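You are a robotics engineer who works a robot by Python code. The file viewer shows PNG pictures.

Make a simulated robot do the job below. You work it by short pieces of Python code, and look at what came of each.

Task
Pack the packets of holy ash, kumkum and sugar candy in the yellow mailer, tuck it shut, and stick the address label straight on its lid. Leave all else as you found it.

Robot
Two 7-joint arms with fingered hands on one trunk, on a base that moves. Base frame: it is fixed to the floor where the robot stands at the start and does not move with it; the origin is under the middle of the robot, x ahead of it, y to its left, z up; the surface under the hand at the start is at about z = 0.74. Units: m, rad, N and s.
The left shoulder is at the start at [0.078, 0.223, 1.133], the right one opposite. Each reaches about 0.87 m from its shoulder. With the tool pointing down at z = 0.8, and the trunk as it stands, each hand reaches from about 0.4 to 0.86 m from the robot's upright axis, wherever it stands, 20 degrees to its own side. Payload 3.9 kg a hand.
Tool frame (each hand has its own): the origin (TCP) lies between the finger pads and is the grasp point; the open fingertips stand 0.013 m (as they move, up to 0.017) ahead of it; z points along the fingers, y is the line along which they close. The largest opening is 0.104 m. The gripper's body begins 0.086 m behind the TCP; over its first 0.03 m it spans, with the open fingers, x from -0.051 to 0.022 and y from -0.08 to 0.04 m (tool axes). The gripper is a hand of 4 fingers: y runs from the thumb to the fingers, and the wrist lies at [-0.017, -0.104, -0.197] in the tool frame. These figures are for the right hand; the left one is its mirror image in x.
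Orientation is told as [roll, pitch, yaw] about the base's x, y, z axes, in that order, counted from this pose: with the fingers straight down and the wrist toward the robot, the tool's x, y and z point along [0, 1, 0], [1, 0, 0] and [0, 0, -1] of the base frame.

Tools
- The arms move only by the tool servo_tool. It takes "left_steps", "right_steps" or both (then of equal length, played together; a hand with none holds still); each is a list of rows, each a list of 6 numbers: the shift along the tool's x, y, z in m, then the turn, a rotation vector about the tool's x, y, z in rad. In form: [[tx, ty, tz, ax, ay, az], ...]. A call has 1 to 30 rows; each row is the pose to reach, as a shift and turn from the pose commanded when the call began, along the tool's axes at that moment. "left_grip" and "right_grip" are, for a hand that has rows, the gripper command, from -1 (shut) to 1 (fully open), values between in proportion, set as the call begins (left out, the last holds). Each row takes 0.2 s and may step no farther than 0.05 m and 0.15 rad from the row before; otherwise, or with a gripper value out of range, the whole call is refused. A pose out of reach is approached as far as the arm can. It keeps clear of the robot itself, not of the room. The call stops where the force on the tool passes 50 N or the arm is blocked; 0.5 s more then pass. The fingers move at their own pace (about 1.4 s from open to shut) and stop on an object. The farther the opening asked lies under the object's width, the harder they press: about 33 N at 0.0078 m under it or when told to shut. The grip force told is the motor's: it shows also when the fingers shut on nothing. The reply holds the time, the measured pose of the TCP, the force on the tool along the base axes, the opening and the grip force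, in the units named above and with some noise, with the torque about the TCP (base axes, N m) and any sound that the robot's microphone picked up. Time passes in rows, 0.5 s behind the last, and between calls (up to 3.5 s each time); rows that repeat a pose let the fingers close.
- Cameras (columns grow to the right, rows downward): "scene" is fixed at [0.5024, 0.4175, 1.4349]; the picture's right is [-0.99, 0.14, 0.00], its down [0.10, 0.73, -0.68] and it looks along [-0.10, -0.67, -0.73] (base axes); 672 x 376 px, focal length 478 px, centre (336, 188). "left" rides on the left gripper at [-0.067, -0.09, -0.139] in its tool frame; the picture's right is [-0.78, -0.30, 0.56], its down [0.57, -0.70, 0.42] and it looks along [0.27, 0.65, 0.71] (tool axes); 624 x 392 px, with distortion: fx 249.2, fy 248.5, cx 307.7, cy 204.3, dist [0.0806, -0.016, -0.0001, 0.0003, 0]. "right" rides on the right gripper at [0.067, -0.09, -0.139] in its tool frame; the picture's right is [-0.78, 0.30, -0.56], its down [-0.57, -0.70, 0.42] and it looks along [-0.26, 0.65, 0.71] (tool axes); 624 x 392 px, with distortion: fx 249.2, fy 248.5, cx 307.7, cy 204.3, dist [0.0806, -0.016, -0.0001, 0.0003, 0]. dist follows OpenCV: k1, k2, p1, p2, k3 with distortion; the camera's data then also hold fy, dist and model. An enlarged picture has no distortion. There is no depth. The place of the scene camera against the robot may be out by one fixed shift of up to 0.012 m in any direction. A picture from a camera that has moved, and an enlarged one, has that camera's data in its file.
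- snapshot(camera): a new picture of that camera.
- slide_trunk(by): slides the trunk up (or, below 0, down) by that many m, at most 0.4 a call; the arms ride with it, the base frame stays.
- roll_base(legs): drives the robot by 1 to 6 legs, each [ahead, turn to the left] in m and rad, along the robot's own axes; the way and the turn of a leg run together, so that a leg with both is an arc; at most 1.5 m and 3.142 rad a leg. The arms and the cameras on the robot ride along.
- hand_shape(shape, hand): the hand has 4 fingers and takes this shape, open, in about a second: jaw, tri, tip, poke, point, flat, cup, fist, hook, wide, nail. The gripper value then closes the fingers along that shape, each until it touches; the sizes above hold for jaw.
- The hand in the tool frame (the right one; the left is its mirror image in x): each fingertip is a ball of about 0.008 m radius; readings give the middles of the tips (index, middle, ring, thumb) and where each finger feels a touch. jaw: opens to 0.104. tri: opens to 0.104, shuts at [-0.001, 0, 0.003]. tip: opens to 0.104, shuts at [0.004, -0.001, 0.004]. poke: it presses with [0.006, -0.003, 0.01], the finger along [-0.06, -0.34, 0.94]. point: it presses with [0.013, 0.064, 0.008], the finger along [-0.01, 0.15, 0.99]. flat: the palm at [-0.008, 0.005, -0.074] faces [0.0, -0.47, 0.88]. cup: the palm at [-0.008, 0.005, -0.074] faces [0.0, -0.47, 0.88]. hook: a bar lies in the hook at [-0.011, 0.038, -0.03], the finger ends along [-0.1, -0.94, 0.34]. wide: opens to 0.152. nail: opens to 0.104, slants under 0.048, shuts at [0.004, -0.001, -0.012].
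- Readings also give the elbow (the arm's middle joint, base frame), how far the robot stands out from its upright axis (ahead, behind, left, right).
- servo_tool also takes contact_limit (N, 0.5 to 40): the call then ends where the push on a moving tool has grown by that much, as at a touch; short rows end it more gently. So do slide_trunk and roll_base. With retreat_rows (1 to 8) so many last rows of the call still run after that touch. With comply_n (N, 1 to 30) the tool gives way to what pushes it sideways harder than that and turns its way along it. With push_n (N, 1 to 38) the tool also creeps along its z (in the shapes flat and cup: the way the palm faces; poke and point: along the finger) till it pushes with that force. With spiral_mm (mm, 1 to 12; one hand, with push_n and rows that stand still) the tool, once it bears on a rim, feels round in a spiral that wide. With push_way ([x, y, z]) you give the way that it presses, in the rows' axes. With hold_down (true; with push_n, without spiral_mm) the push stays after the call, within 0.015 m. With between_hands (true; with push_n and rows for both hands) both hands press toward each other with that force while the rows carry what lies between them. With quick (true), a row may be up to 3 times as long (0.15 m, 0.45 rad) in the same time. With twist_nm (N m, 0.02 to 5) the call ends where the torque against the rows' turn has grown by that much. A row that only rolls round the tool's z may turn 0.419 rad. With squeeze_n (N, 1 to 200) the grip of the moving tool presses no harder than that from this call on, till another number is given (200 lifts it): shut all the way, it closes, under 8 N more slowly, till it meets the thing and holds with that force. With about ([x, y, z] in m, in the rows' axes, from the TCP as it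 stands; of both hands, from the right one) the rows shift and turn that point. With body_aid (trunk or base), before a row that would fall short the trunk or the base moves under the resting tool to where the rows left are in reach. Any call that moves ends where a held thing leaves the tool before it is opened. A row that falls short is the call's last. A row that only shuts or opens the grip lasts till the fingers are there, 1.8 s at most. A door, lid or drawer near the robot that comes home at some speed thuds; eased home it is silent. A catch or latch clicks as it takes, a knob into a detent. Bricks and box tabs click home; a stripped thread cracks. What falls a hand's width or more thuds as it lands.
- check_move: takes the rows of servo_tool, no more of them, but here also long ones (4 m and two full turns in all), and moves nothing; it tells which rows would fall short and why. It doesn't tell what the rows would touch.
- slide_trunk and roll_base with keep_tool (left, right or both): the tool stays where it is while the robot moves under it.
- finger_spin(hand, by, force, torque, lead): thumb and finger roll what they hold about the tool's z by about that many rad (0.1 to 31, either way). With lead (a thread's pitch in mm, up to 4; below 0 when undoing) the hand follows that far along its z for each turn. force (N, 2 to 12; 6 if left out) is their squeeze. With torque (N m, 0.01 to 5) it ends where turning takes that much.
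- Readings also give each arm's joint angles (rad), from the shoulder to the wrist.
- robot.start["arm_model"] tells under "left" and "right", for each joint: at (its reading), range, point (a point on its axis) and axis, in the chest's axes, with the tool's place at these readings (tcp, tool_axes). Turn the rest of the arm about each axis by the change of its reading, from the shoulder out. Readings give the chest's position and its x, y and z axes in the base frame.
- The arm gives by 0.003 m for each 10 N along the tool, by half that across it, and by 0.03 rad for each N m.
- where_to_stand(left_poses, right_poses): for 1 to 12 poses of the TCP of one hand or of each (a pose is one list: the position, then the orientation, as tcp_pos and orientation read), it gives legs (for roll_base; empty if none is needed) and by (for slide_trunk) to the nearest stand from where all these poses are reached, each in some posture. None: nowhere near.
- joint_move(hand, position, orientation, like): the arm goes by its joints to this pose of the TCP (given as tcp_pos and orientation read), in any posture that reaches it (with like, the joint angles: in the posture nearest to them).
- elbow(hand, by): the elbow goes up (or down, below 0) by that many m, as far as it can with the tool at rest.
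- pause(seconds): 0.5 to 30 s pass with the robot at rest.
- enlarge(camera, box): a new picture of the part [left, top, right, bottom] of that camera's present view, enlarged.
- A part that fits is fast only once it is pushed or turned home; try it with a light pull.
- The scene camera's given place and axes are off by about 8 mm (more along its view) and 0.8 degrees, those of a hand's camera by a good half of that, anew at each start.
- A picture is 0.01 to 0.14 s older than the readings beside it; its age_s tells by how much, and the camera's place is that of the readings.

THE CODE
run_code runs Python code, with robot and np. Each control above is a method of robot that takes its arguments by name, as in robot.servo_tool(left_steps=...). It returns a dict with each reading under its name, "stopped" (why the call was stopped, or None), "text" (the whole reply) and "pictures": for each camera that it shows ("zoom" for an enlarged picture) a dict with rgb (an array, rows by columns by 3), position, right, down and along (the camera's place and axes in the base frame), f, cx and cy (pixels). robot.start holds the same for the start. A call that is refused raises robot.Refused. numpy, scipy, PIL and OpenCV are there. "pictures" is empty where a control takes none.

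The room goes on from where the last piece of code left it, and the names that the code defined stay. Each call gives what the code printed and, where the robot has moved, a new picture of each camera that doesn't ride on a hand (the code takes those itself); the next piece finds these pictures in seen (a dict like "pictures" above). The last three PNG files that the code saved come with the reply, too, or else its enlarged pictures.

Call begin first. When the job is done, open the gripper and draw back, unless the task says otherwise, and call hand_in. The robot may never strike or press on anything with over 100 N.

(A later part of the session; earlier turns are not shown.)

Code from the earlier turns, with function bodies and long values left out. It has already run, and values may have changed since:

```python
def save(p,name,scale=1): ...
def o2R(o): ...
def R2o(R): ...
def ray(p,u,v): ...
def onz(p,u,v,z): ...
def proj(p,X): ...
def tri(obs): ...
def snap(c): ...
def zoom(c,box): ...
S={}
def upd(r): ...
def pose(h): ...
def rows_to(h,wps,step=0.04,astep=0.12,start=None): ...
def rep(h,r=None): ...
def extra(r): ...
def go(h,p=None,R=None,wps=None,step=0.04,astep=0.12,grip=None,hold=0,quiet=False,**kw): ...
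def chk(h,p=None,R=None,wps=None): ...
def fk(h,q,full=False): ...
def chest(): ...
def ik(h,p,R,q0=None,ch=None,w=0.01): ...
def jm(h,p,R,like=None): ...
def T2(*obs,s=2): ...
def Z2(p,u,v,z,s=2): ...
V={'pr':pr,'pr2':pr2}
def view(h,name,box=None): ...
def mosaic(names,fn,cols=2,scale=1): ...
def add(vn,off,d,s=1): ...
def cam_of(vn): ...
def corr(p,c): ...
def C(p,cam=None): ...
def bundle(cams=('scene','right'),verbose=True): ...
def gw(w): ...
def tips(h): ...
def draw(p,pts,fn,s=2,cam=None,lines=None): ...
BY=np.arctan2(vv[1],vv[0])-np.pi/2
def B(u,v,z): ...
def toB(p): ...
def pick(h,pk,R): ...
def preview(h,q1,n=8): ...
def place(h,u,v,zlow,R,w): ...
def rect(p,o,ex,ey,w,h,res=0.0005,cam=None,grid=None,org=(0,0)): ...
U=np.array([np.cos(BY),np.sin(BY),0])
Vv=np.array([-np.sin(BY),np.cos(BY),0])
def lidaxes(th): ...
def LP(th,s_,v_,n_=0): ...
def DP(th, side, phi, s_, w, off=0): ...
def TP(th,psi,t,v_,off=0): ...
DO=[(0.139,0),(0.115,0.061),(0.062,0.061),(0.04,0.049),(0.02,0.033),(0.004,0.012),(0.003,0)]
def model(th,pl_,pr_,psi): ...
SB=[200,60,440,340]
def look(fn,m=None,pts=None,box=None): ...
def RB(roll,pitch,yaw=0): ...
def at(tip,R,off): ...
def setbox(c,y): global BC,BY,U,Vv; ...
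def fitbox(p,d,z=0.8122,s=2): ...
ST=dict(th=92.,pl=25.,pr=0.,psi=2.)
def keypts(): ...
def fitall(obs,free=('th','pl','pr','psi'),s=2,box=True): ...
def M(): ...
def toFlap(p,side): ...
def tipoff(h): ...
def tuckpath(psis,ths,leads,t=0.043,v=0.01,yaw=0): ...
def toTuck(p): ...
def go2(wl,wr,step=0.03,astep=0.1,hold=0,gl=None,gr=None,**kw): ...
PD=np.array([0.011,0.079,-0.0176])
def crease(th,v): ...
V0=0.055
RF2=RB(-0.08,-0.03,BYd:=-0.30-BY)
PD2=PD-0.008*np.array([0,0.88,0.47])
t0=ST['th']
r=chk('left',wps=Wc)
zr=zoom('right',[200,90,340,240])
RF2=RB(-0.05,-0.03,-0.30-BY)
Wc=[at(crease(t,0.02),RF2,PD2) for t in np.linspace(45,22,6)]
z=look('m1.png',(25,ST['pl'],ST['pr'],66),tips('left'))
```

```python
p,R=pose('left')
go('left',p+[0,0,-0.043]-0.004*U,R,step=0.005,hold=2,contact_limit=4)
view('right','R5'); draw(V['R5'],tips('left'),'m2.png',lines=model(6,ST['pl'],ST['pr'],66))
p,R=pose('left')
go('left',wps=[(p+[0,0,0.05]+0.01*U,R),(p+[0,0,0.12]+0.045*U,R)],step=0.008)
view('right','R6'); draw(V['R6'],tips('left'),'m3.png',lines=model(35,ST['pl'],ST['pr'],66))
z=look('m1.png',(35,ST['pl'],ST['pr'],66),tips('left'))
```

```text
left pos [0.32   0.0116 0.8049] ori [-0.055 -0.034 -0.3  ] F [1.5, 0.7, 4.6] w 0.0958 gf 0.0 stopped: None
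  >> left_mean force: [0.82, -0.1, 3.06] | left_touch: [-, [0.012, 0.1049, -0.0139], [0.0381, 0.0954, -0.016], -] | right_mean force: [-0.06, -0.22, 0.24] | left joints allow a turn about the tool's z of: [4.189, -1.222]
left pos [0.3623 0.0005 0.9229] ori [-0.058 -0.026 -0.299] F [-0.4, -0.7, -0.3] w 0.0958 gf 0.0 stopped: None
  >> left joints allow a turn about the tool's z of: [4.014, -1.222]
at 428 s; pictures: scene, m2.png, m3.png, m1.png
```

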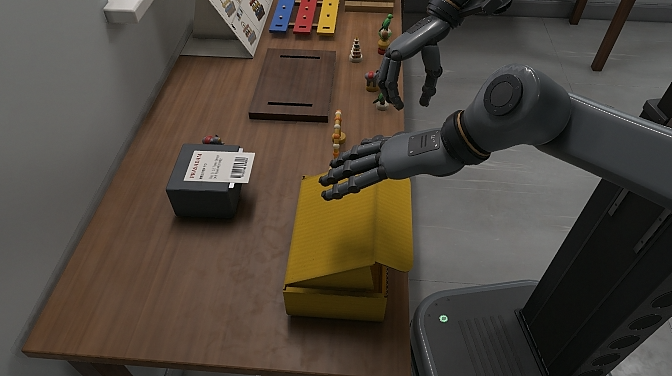

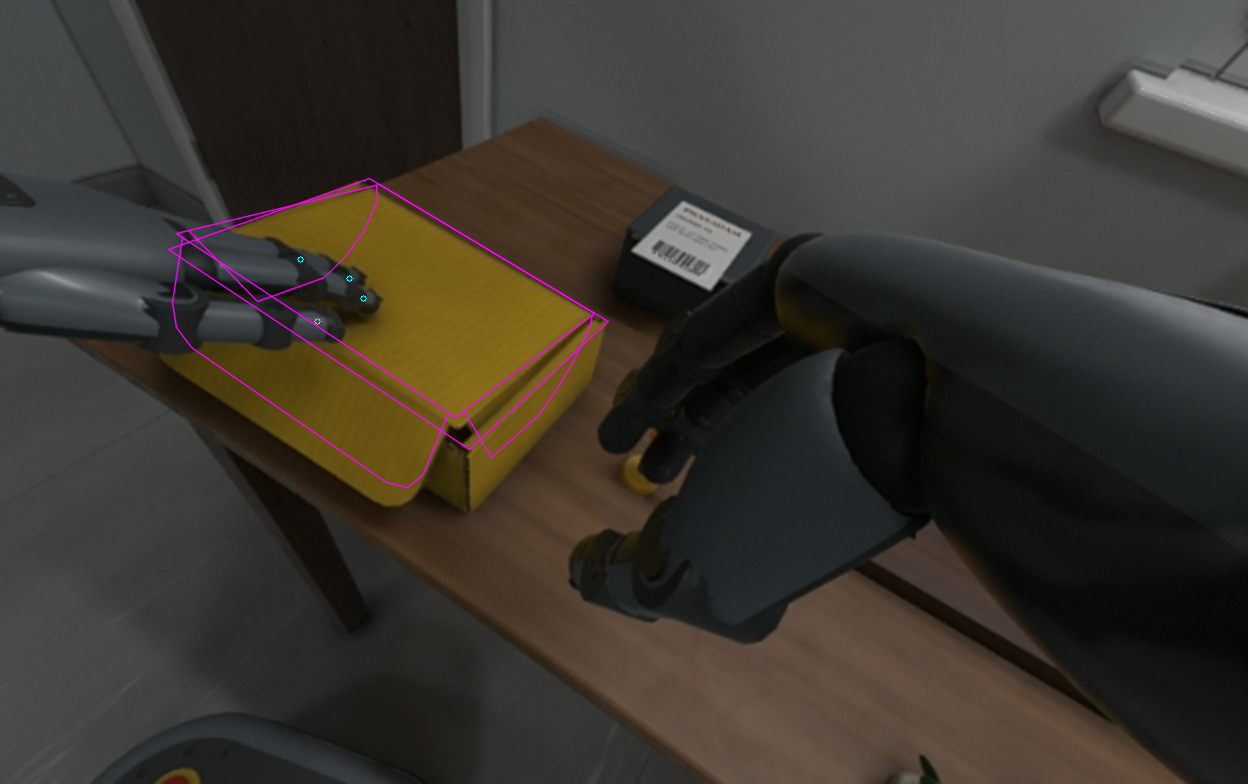

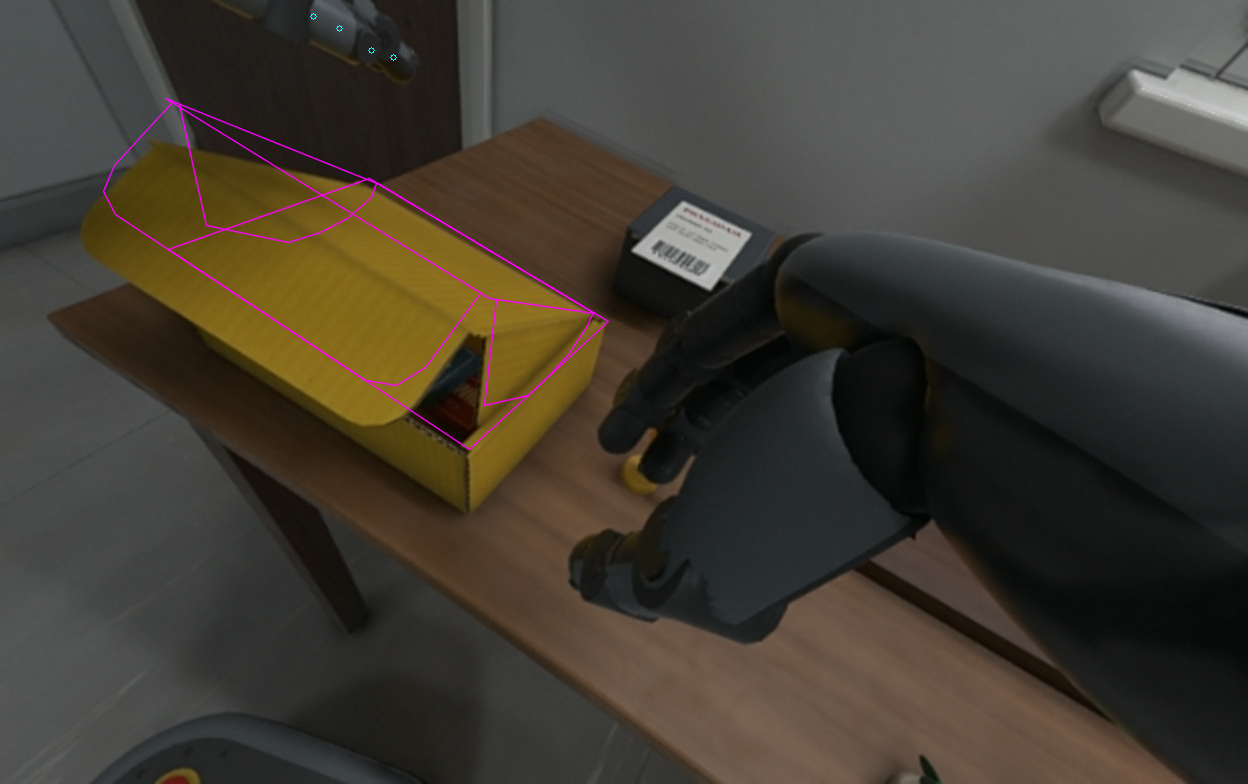

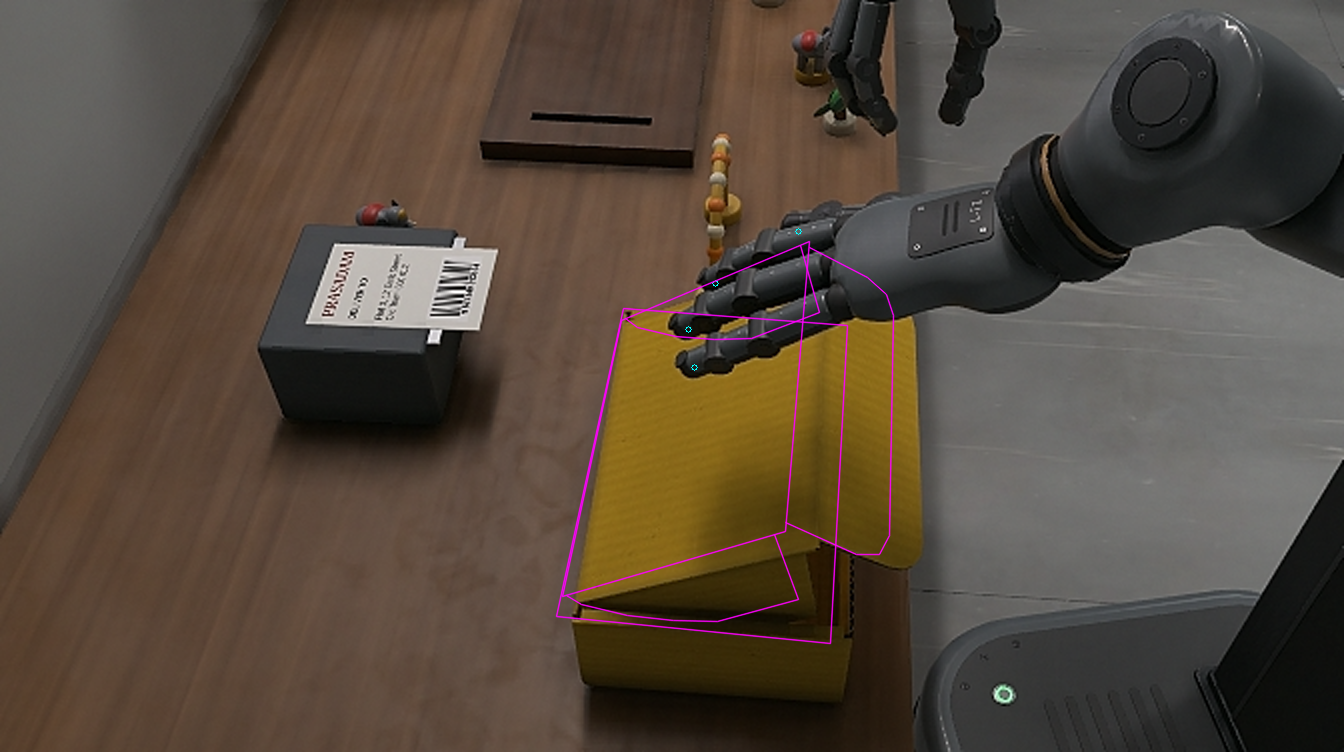

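```python
ST.update(th=27,psi=60,pl=92,pr=89)
fitall([(z,dict(TL=(817,550),BL=(572,620),FL=(851,639),BR=(623,312),KL=(921,548),KR=(916,327))),
 (V['R6'],dict(TR=(481,335),TL=(153,142),FR=(469,450),KR=(337,421),KL=(88,254),BR=(605,322)))],free=('th','psi'))
p,R=pose('left')
go('left',p+[0.08,0.12,0.10],R,step=0.03)
p,R=pose('right')
go('right',p+[0.05,-0.03,0.10],R,step=0.03)
r=upd(robot.roll_base(legs=[[-0.12,0]])); rep('left');rep('right');extra(r); print(S['robot x, y, heading'],S['chest position'])
r=upd(robot.slide_trunk(by=-0.11)); rep('left');rep('right');extra(r); print(S['chest position'])
r=upd(robot.hand_shape(shape='poke',hand='right')); print(S['right_fingertips'])
z=look('m1.png',M(),list(tips('left'))+list(tips('right')))
view('right','R6'); draw(V['R6'],None,'m3.png',lines=model(*M()))
view('left','L6'); draw(V['L6'],None,'m2.png',lines=model(*M()))
```

```text
box [ 0.4448 -0.0323] -0.2269 moved [-0.0214 -0.006 ] -0.2 {'th': 27.1, 'pl': 92, 'pr': 89, 'psi': 53.4} res mm [ 0.2 -0.  -2.  -0.  -4.   0.7  0.6 -1.4  0.7 -0.5 -0.3 -0.4 -3.1  1.9
 -3.8  0.1  0.6  1.7  5.8 -0.6  0.1 -0.4 -0.1 -1. ]
left pos [0.4453 0.1224 1.0248] ori [-0.059 -0.025 -0.302] F [0.9, 0.2, -0.6] w 0.0958 gf 0.1 stopped: None
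  >> left joints allow a turn about the tool's z of: [0.873, -1.745]
right pos [ 0.344  -0.2387  1.019 ] ori [ 0.398 -0.002 -0.002] F [-0.5, 0.4, 1.2] w 0.0283 gf 0.0 stopped: None
  >> right joints allow a turn about the tool's z of: [2.269, -6.283]
left pos [0.3224 0.1209 1.0237] ori [-0.058 -0.029 -0.299] F [0.1, 0.6, -0.2] w 0.0958 gf 0.2 stopped: None
right pos [ 0.2229 -0.24    1.0186] ori [ 0.398 -0.004  0.   ] F [-0.1, -1.0, -0.4] w 0.0283 gf 0.1 stopped: None
[-0.1187, -0.0029, 0.0] [-0.121, -0.0006, 1.4635]
left pos [0.3237 0.1212 0.9146] ori [-0.06  -0.027 -0.3  ] F [0.7, 0.2, -0.7] w 0.0958 gf 0.1 stopped: None
right pos [ 0.2223 -0.2405  0.9097] ori [ 0.398 -0.002  0.   ] F [-0.4, -0.2, -0.6] w 0.0283 gf 0.0 stopped: None
[-0.1208, -0.0005, 1.3541]
[[0.0058, -0.0032, 0.0023], [-0.0112, -0.003, -0.0398], [-0.0302, -0.0062, -0.0485], [0.0183, 0.0016, -0.0339]]
at 437 s; pictures: scene, m1.png, m3.png, m2.png
```

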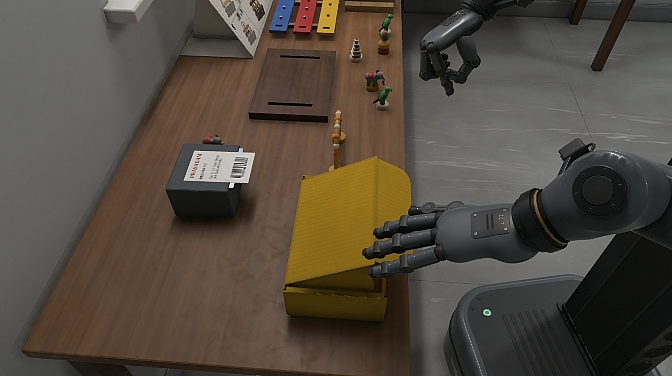

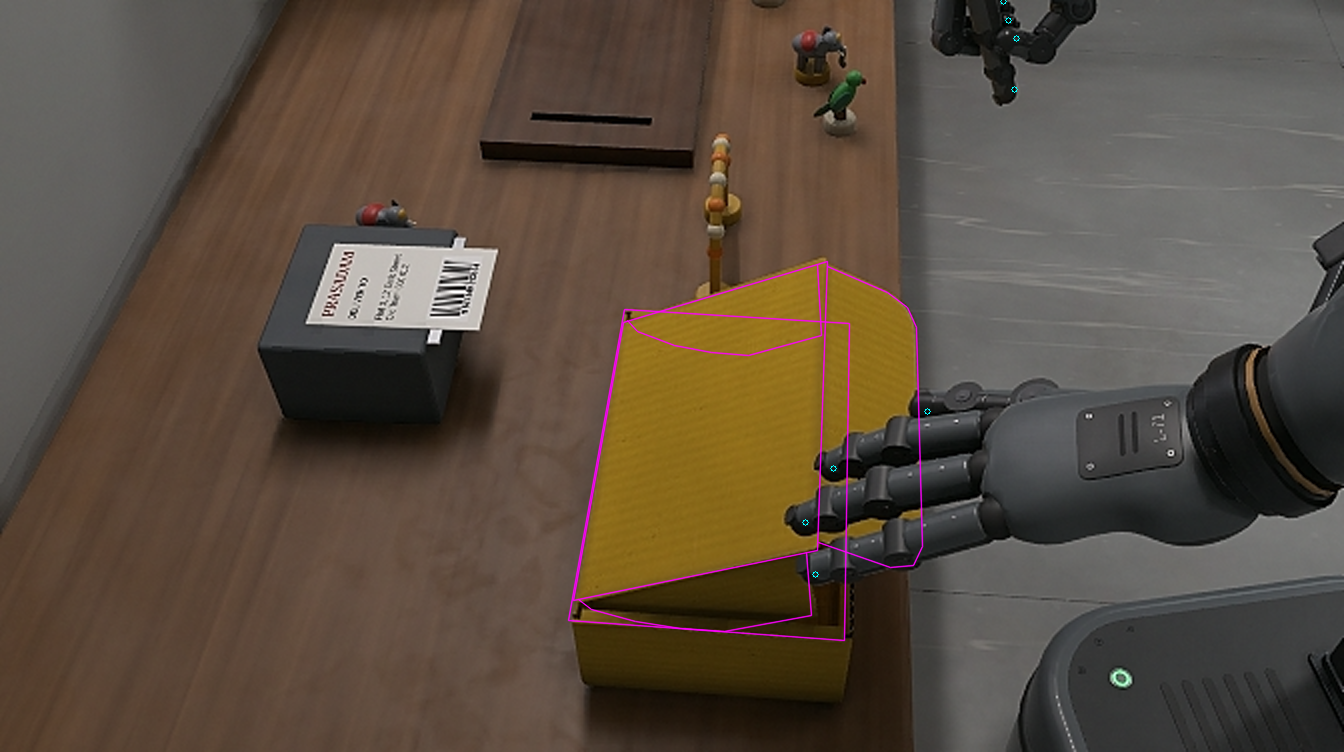

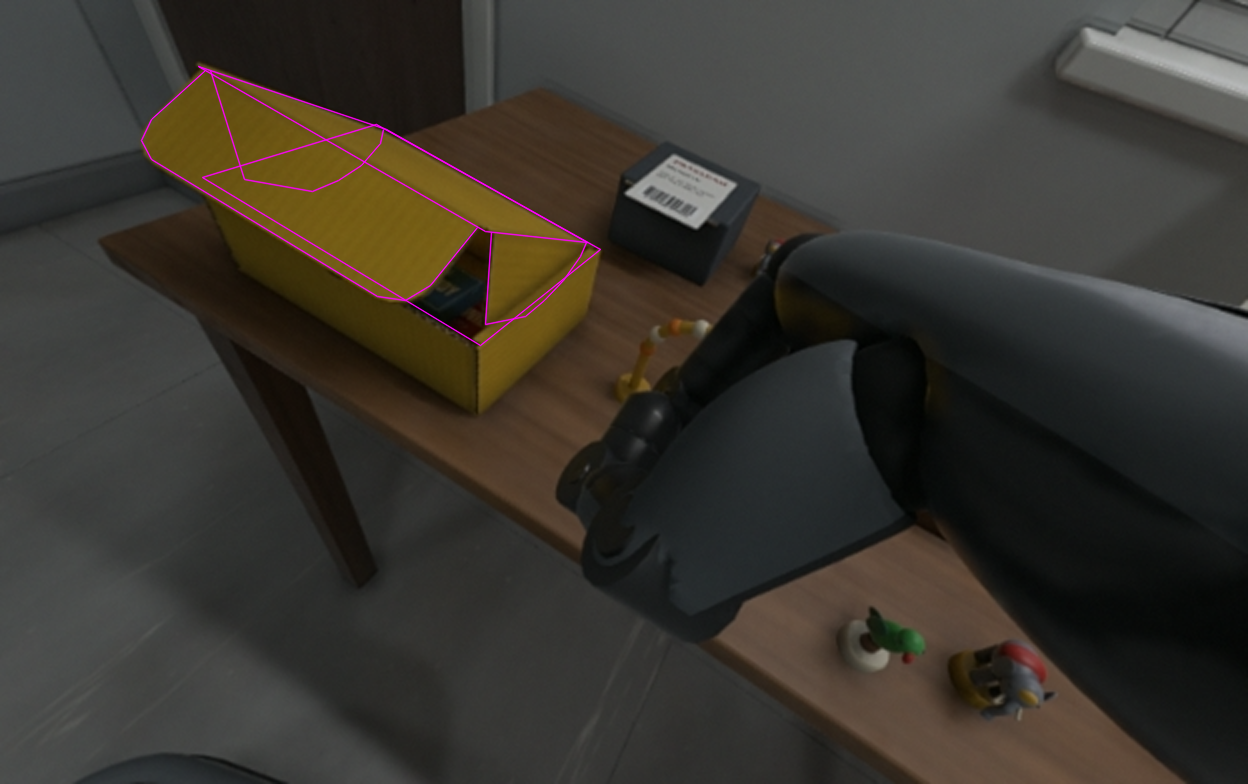

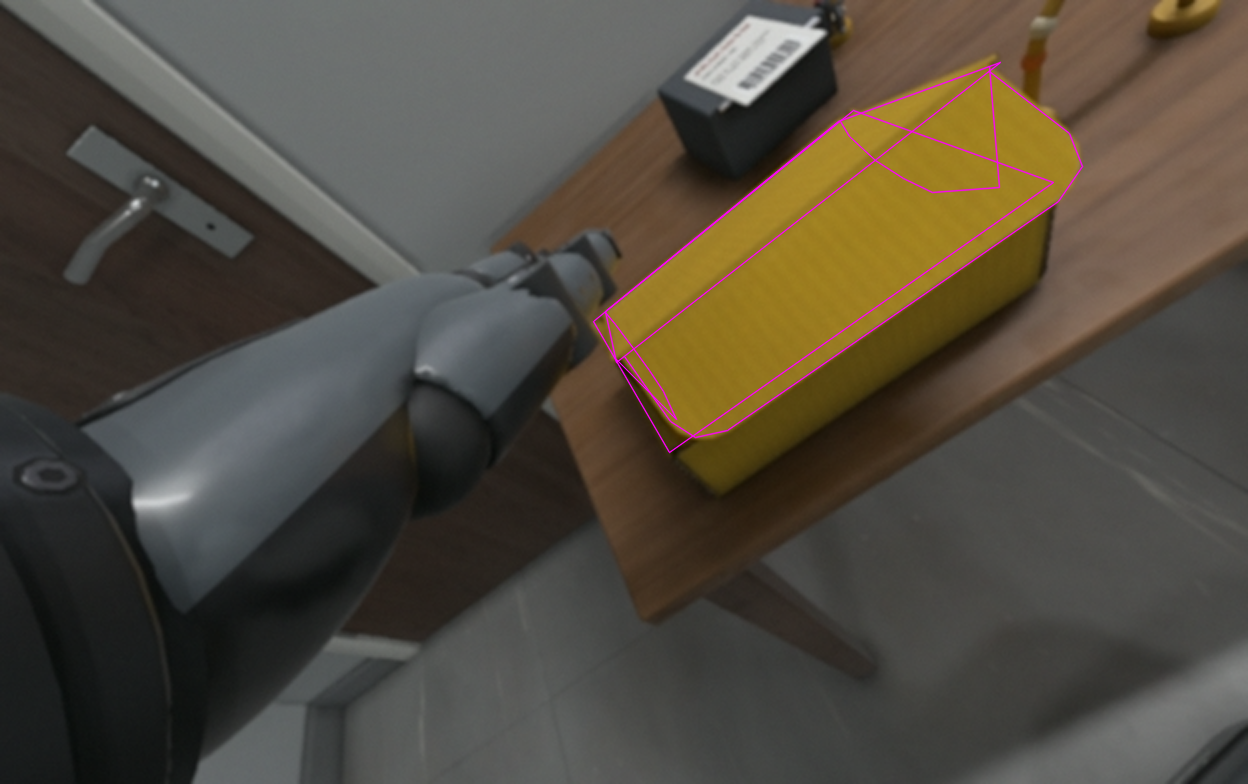

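```python
print(SB, DO)
z=look('a.png',M())
view('left','l0'); draw(V['l0'],tips('left'),'b.png',lines=model(*M()))
view('right','r0'); draw(V['r0'],tips('right'),'c.png',lines=model(*M()))
```

```text
[200, 60, 440, 340] [(0.139, 0), (0.115, 0.061), (0.062, 0.061), (0.04, 0.049), (0.02, 0.033), (0.004, 0.012), (0.003, 0)]
at 438 s; pictures: scene, a.png, b.png, c.png
```

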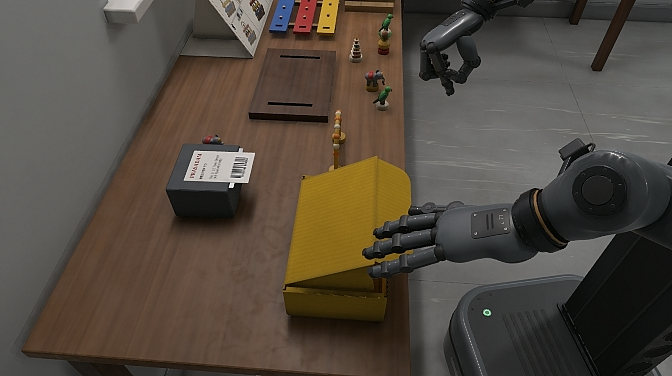

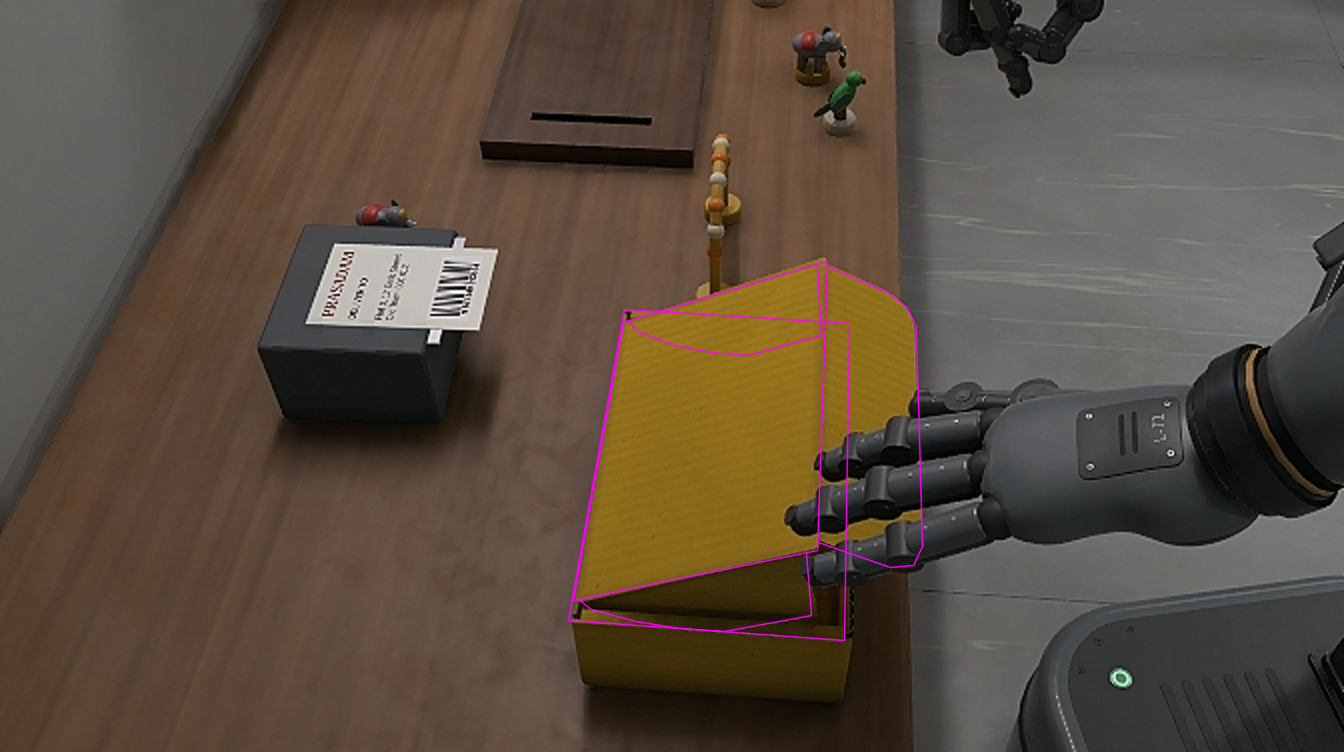

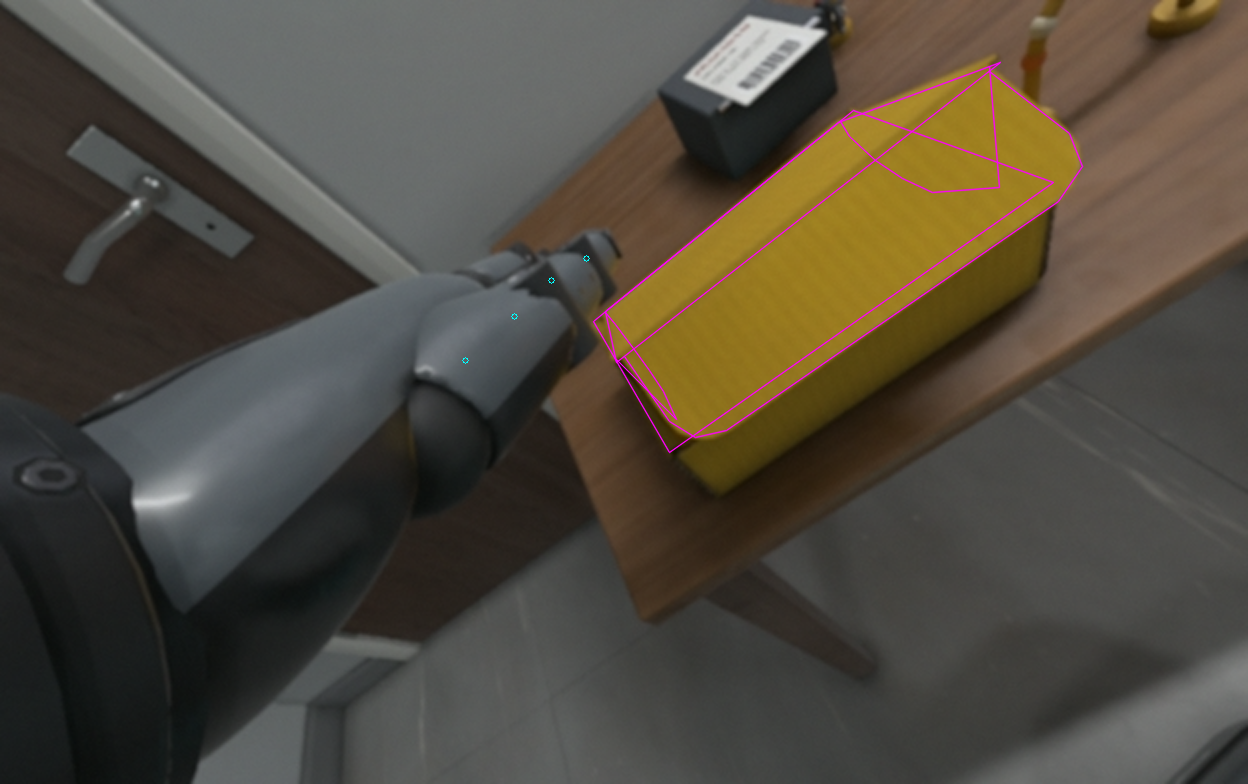

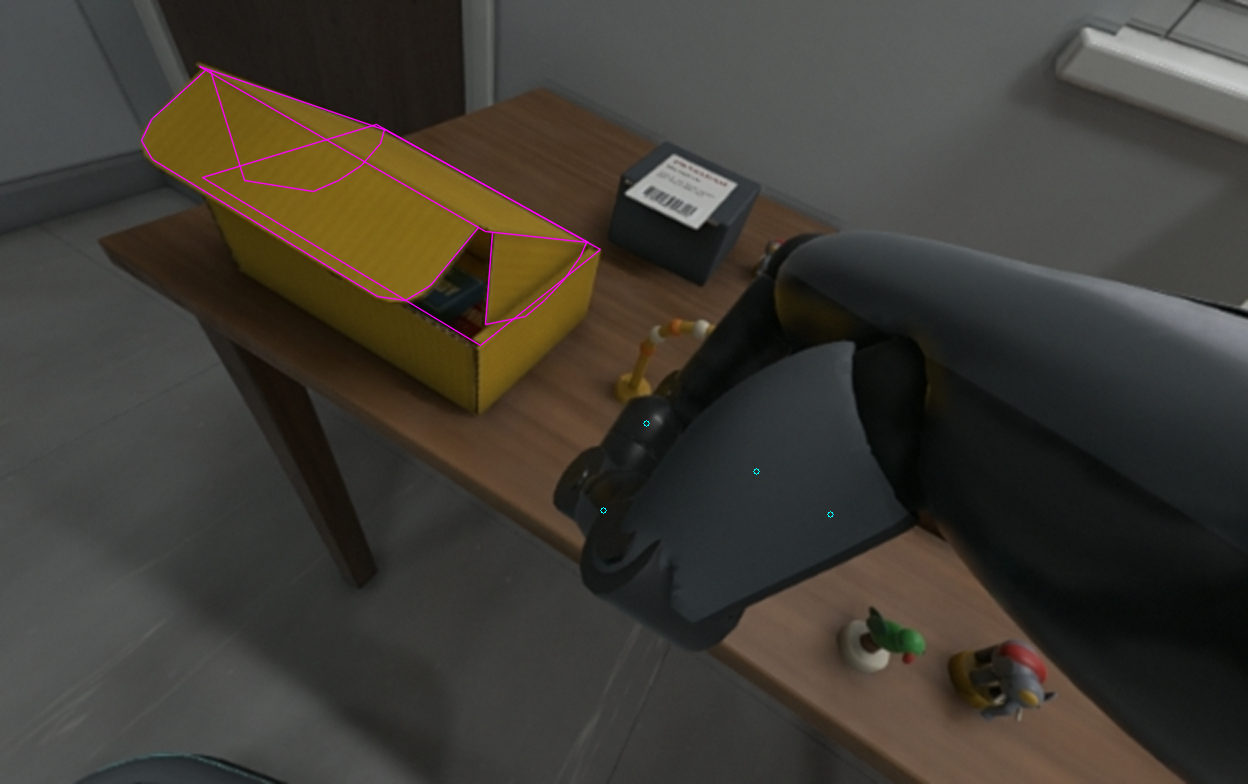

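```python
print(S['left_fingertips'],S['right_fingertips'])
print(S['left_joint angles'],S['right_joint angles'],S['chest position'],S['robot x, y, heading'])
RL=RB(0,np.radians(27),0)
cornerB=B(0.0755,0,0.8145)
pL,_=at(cornerB,RL,PD2)
print('left',pL,toB(np.array(S['left_fingertips'])@RL.T+pL))
for yaw in(0,-0.2):
    RL_=RB(0,np.radians(27),yaw); p_,_=at(cornerB,RL_,PD2)
    chk('left',wps=[(pose('left')[0]+[0,0,0.08],None),(p_+[0,0,0.10],RL_),(p_,RL_)])
PKR=np.array(S['right_fingertips'])[0]
print(PKR)
for yaw in (0,0.3,0.5):
  for pit in (-55,-65):
    RR=RB(0,np.radians(pit),yaw)
    a=at(TP(27,53,0.052,0,0.03),RR,PKR); b=at(TP(28,107,0.045,0,0.0095),RR,PKR); c=at(TP(20,103,0.045,0,0.0095),RR,PKR)
    print(yaw,pit,a[0],b[0],c[0]); chk('right',wps=[a,b,c])
```

```text
[[-0.0169, 0.0954, -0.0253], [0.0104, 0.1048, -0.0183], [0.0393, 0.0969, -0.023], [-0.0408, 0.0557, -0.0474]] [[0.0054, -0.0103, -0.0007], [-0.0113, -0.003, -0.0462], [-0.03, -0.0071, -0.0538], [0.0175, -0.0018, -0.0349]]
[0.157, 0.948, -0.995, 2.115, 0.068, -0.89, 1.044] [-0.377, 1.429, -0.738, 2.119, -0.557, -0.262, 2.11] [-0.1208, -0.0006, 1.3541] [-0.1186, -0.0029, 0.002]
left [ 0.444  -0.0434  0.8281] [[ 0.0982 -0.0279  0.8074]
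 [ 0.1034 -0.0006  0.7969]
 [ 0.0985  0.0283  0.8046]
 [ 0.0728 -0.0518  0.8451]]
every row is in reach
left fingertips at the last pose, as now bent (base frame): [[0.533, -0.081, 0.807], [0.545, -0.055, 0.797], [0.546, -0.027, 0.804], [0.503, -0.099, 0.844]]
every row is in reach
left fingertips at the last pose, as now bent (base frame): [[0.526, -0.084, 0.807], [0.543, -0.061, 0.797], [0.55, -0.033, 0.804], [0.494, -0.095, 0.844]]
[ 0.0054 -0.0103 -0.0007]
0 -55 [ 0.3368 -0.0129  0.8918] [ 0.3789 -0.0226  0.8475] [ 0.3738 -0.0214  0.8278]
every row is in reach
right fingertips at the last pose, as now bent (base frame): [[0.369, -0.013, 0.82], [0.333, -0.022, 0.851], [0.32, -0.038, 0.853], [0.349, 0.003, 0.846]]
0 -65 [ 0.3354 -0.0125  0.8928] [ 0.3774 -0.0223  0.8485] [ 0.3723 -0.0211  0.8288]
every row is in reach
right fingertips at the last pose, as now bent (base frame): [[0.369, -0.013, 0.82], [0.328, -0.021, 0.845], [0.315, -0.037, 0.845], [0.345, 0.004, 0.842]]
0.3 -55 [ 0.3386 -0.0111  0.8918] [ 0.3807 -0.0208  0.8475] [ 0.3755 -0.0196  0.8278]
every row is in reach
right fingertips at the last pose, as now bent (base frame): [[0.369, -0.013, 0.82], [0.337, -0.032, 0.851], [0.33, -0.052, 0.853], [0.345, -0.004, 0.846]]
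0.3 -65 [ 0.3371 -0.0112  0.8928] [ 0.3792 -0.0209  0.8485] [ 0.374  -0.0197  0.8288]
every row is in reach
right fingertips at the last pose, as now bent (base frame): [[0.369, -0.013, 0.82], [0.332, -0.033, 0.845], [0.325, -0.052, 0.845], [0.34, -0.004, 0.842]]
0.5 -55 [ 0.3394 -0.0096  0.8918] [ 0.3815 -0.0193  0.8475] [ 0.3764 -0.0181  0.8278]
every row is in reach
right fingertips at the last pose, as now bent (base frame): [[0.369, -0.013, 0.82], [0.342, -0.038, 0.852], [0.338, -0.059, 0.853], [0.343, -0.008, 0.846]]
0.5 -65 [ 0.338  -0.01    0.8928] [ 0.3801 -0.0197  0.8485] [ 0.3749 -0.0185  0.8288]
every row is in reach
right fingertips at the last pose, as now bent (base frame): [[0.369, -0.013, 0.82], [0.337, -0.039, 0.845], [0.333, -0.06, 0.845], [0.339, -0.01, 0.841]]
at 438 s; pictures: scene
```

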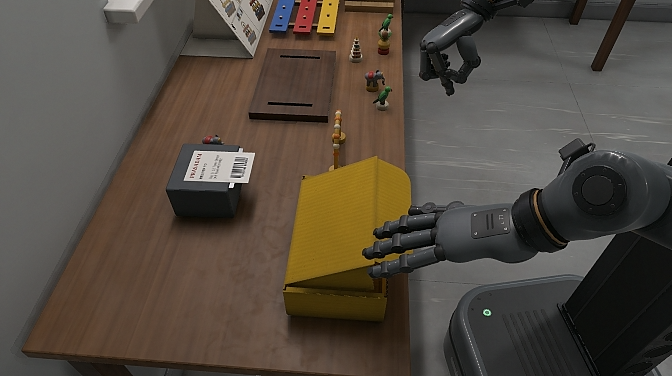

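```python
RL=RB(0,np.radians(27),0)
pL,_=at(cornerB,RL,PD2)
nL=RL@np.array([0,-0.47,0.88])
print(nL)
p0=pose('left')[0]
go('left',wps=[(p0+[0,0,0.07],None),(pL+[0.0,0,0.13],RL),(pL-nL*0.02+[0,0,0.005],RL)],hold=1)
print(toB(tips('left')))
print(S['right_fingertips'])
z=look('a.png',M(),pts=tips('left'))
view('left','l1'); draw(V['l1'],tips('left'),'b.png',lines=model(*M()))
view('right','r1'); draw(V['r1'],tips('left'),'c.png',lines=model(*M()))
```

```text
[-0.7973  0.1841 -0.5707]
left pos [ 0.4583 -0.0498  0.8432] ori [ 0.002  0.47  -0.226] F [0.5, 0.4, -0.1] w 0.0958 gf 0.1 stopped: None
  >> left joints allow a turn about the tool's z of: [0.524, -0.349]
[[ 0.1136 -0.0309  0.8225]
 [ 0.1188 -0.0036  0.8121]
 [ 0.1136  0.0246  0.8209]
 [ 0.0882 -0.0549  0.8602]]
[[0.0054, -0.0103, -0.0007], [-0.0113, -0.003, -0.0462], [-0.03, -0.0071, -0.0538], [0.0175, -0.0018, -0.0349]]
at 442 s; pictures: scene, a.png, b.png, c.png
```

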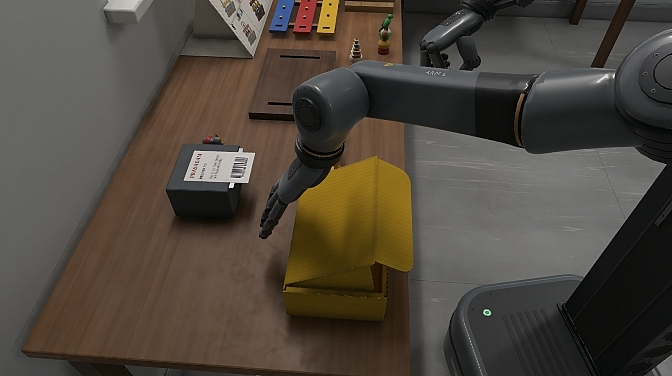

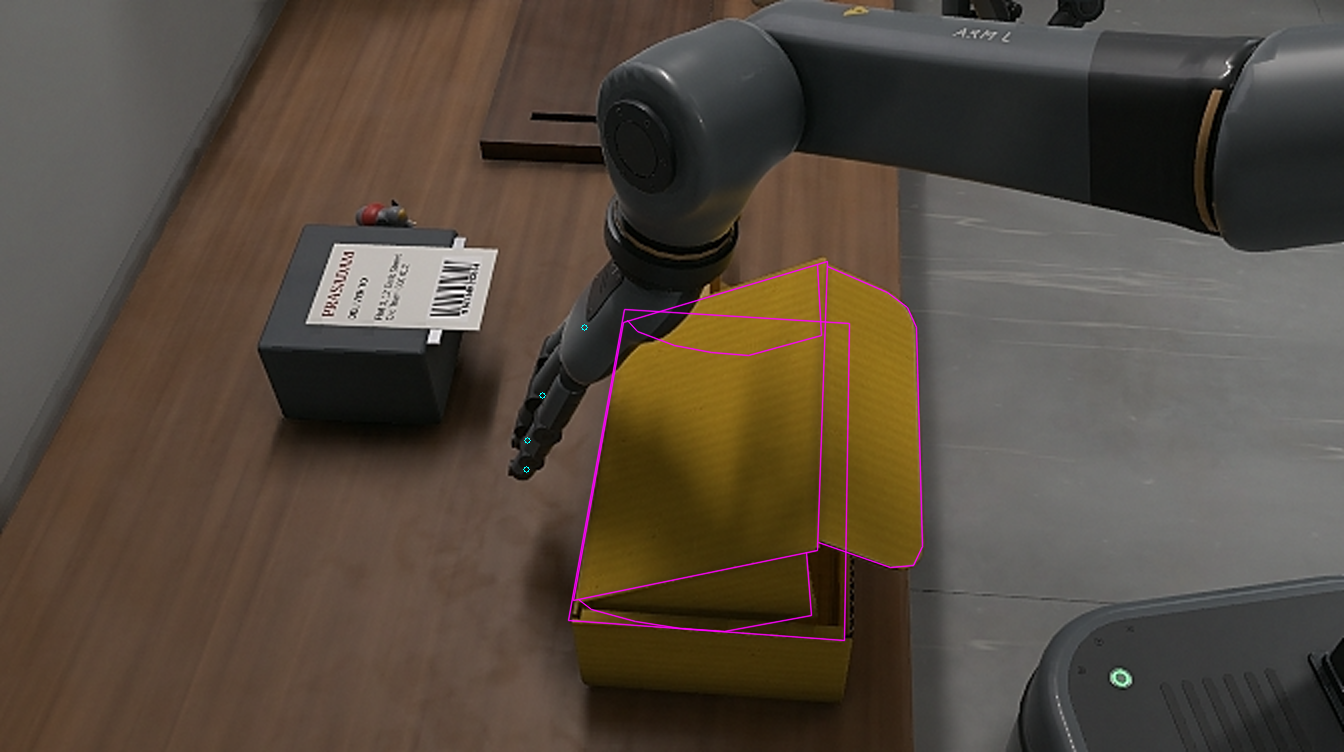

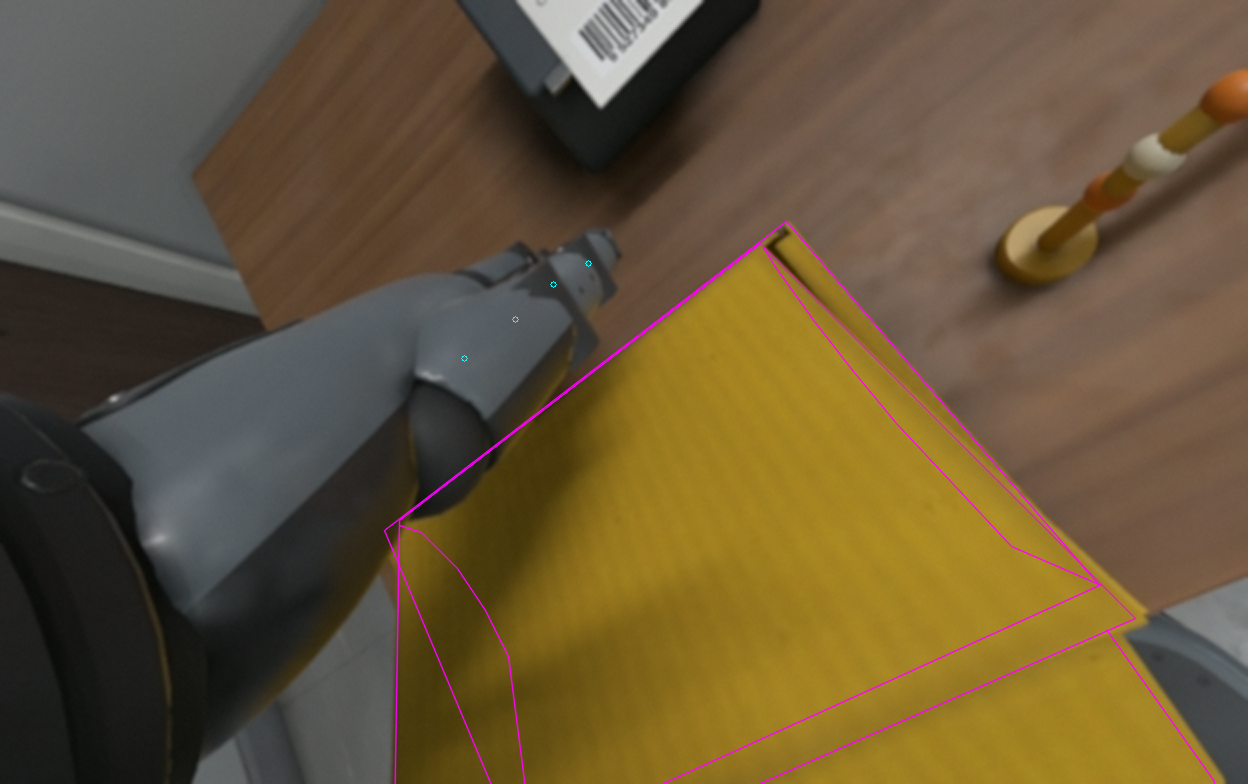

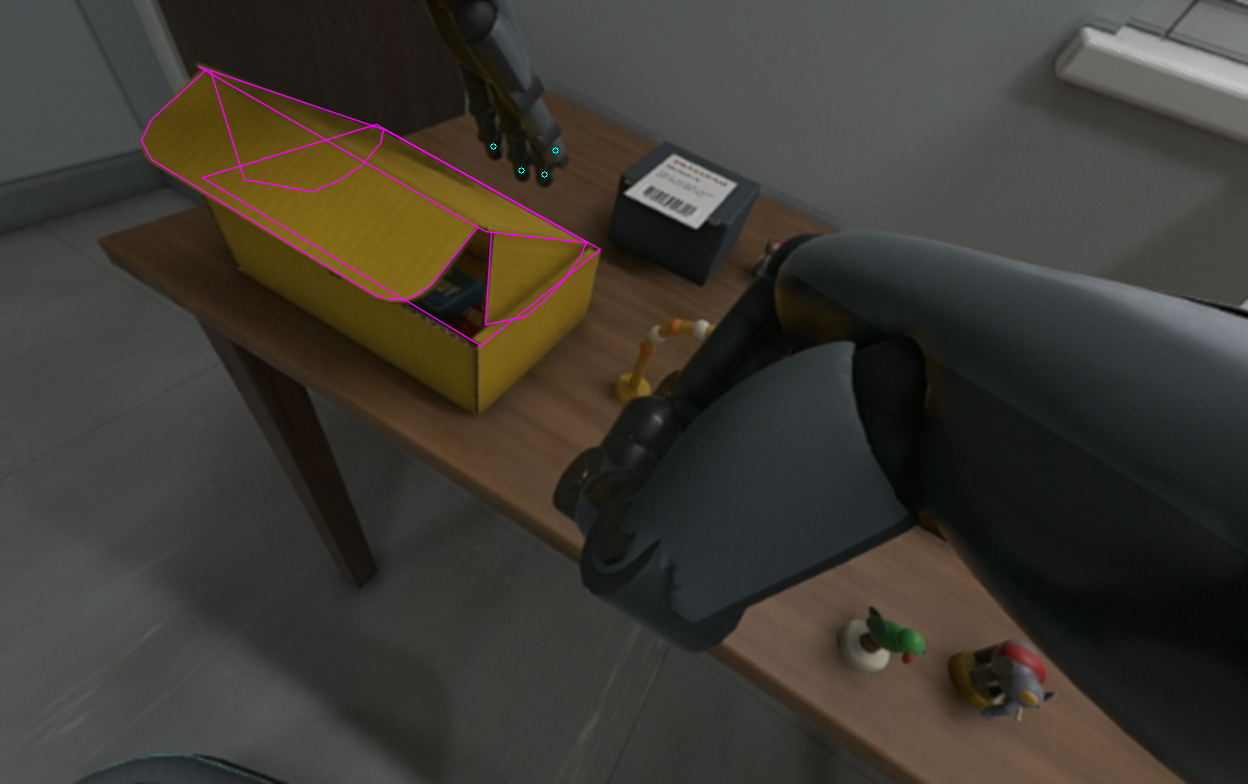

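```python
t0=np.array(S['left_fingertips'])
go('left',pL+U*0.003+[0,0,0.016],RL,hold=1)
r=go('left',pL+U*0.003+[0,0,-0.012],RL,step=0.002,contact_limit=1.5)
print(np.array(S['left_fingertips'])-t0, S.get('left_touch'))
print(toB(pose('left')[0]+RL@PD2))
r=upd(robot.hand_shape(shape='poke',hand='right')); print(S['right_fingertips'])
PKR=np.array(S['right_fingertips'])[0]
RR=RB(0,np.radians(-55),0.3)
a=at(TP(27,53,0.052,0,0.04),RR,PKR)
go('right',wps=[(a[0]-U*0.06+Vv*-0.06+[0,0,0.02],RR),a],hold=1)
print(S['right_fingertips'],S['right_joint angles'])
z=look('a.png',M(),pts=np.r_[tips('left'),tips('right')])
view('left','l1'); draw(V['l1'],tips('left'),'b.png',lines=model(*M()))
view('right','r1'); draw(V['r1'],np.r_[tips('left'),tips('right')],'c.png',lines=model(*M()))
```

```text
left pos [ 0.4464 -0.0435  0.8428] ori [ 0.003  0.471 -0.226] F [-0.1, 0.9, 0.4] w 0.0958 gf 0.0 stopped: None
  >> left joints allow a turn about the tool's z of: [0.698, -0.524]
left pos [ 0.4472 -0.0408  0.8182] ori [-0.007  0.471 -0.227] F [0.3, -0.9, -0.2] w 0.0958 gf 0.1 stopped: None
  >> left joints allow a turn about the tool's z of: [0.524, -0.349]
[[ 0.      0.      0.    ]
 [ 0.      0.      0.    ]
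 [-0.0005 -0.0007  0.0012]
 [ 0.      0.      0.    ]] [None, [0.0123, 0.1045, -0.0128], [0.0396, 0.0955, -0.0155], None]
[0.0781 0.0032 0.8046]
[[0.0054, -0.0103, -0.0007], [-0.0113, -0.003, -0.0462], [-0.03, -0.0071, -0.0538], [0.0168, -0.0033, -0.0347]]
right pos [ 0.3333 -0.0094  0.9013] ori [ 0.003 -0.955  0.071] F [-0.4, -0.6, 0.2] w 0.0 gf 0.0 stopped: None
  >> right joints allow a turn about the tool's z of: [1.047, -3.142]
[[0.0054, -0.0103, -0.0007], [-0.0113, -0.003, -0.0462], [-0.03, -0.0071, -0.0538], [0.0168, -0.0033, -0.0347]] [-0.103, 0.337, -0.932, 1.391, -1.908, -0.935, 2.251]
at 451 s; pictures: scene, a.png, b.png, c.png
```

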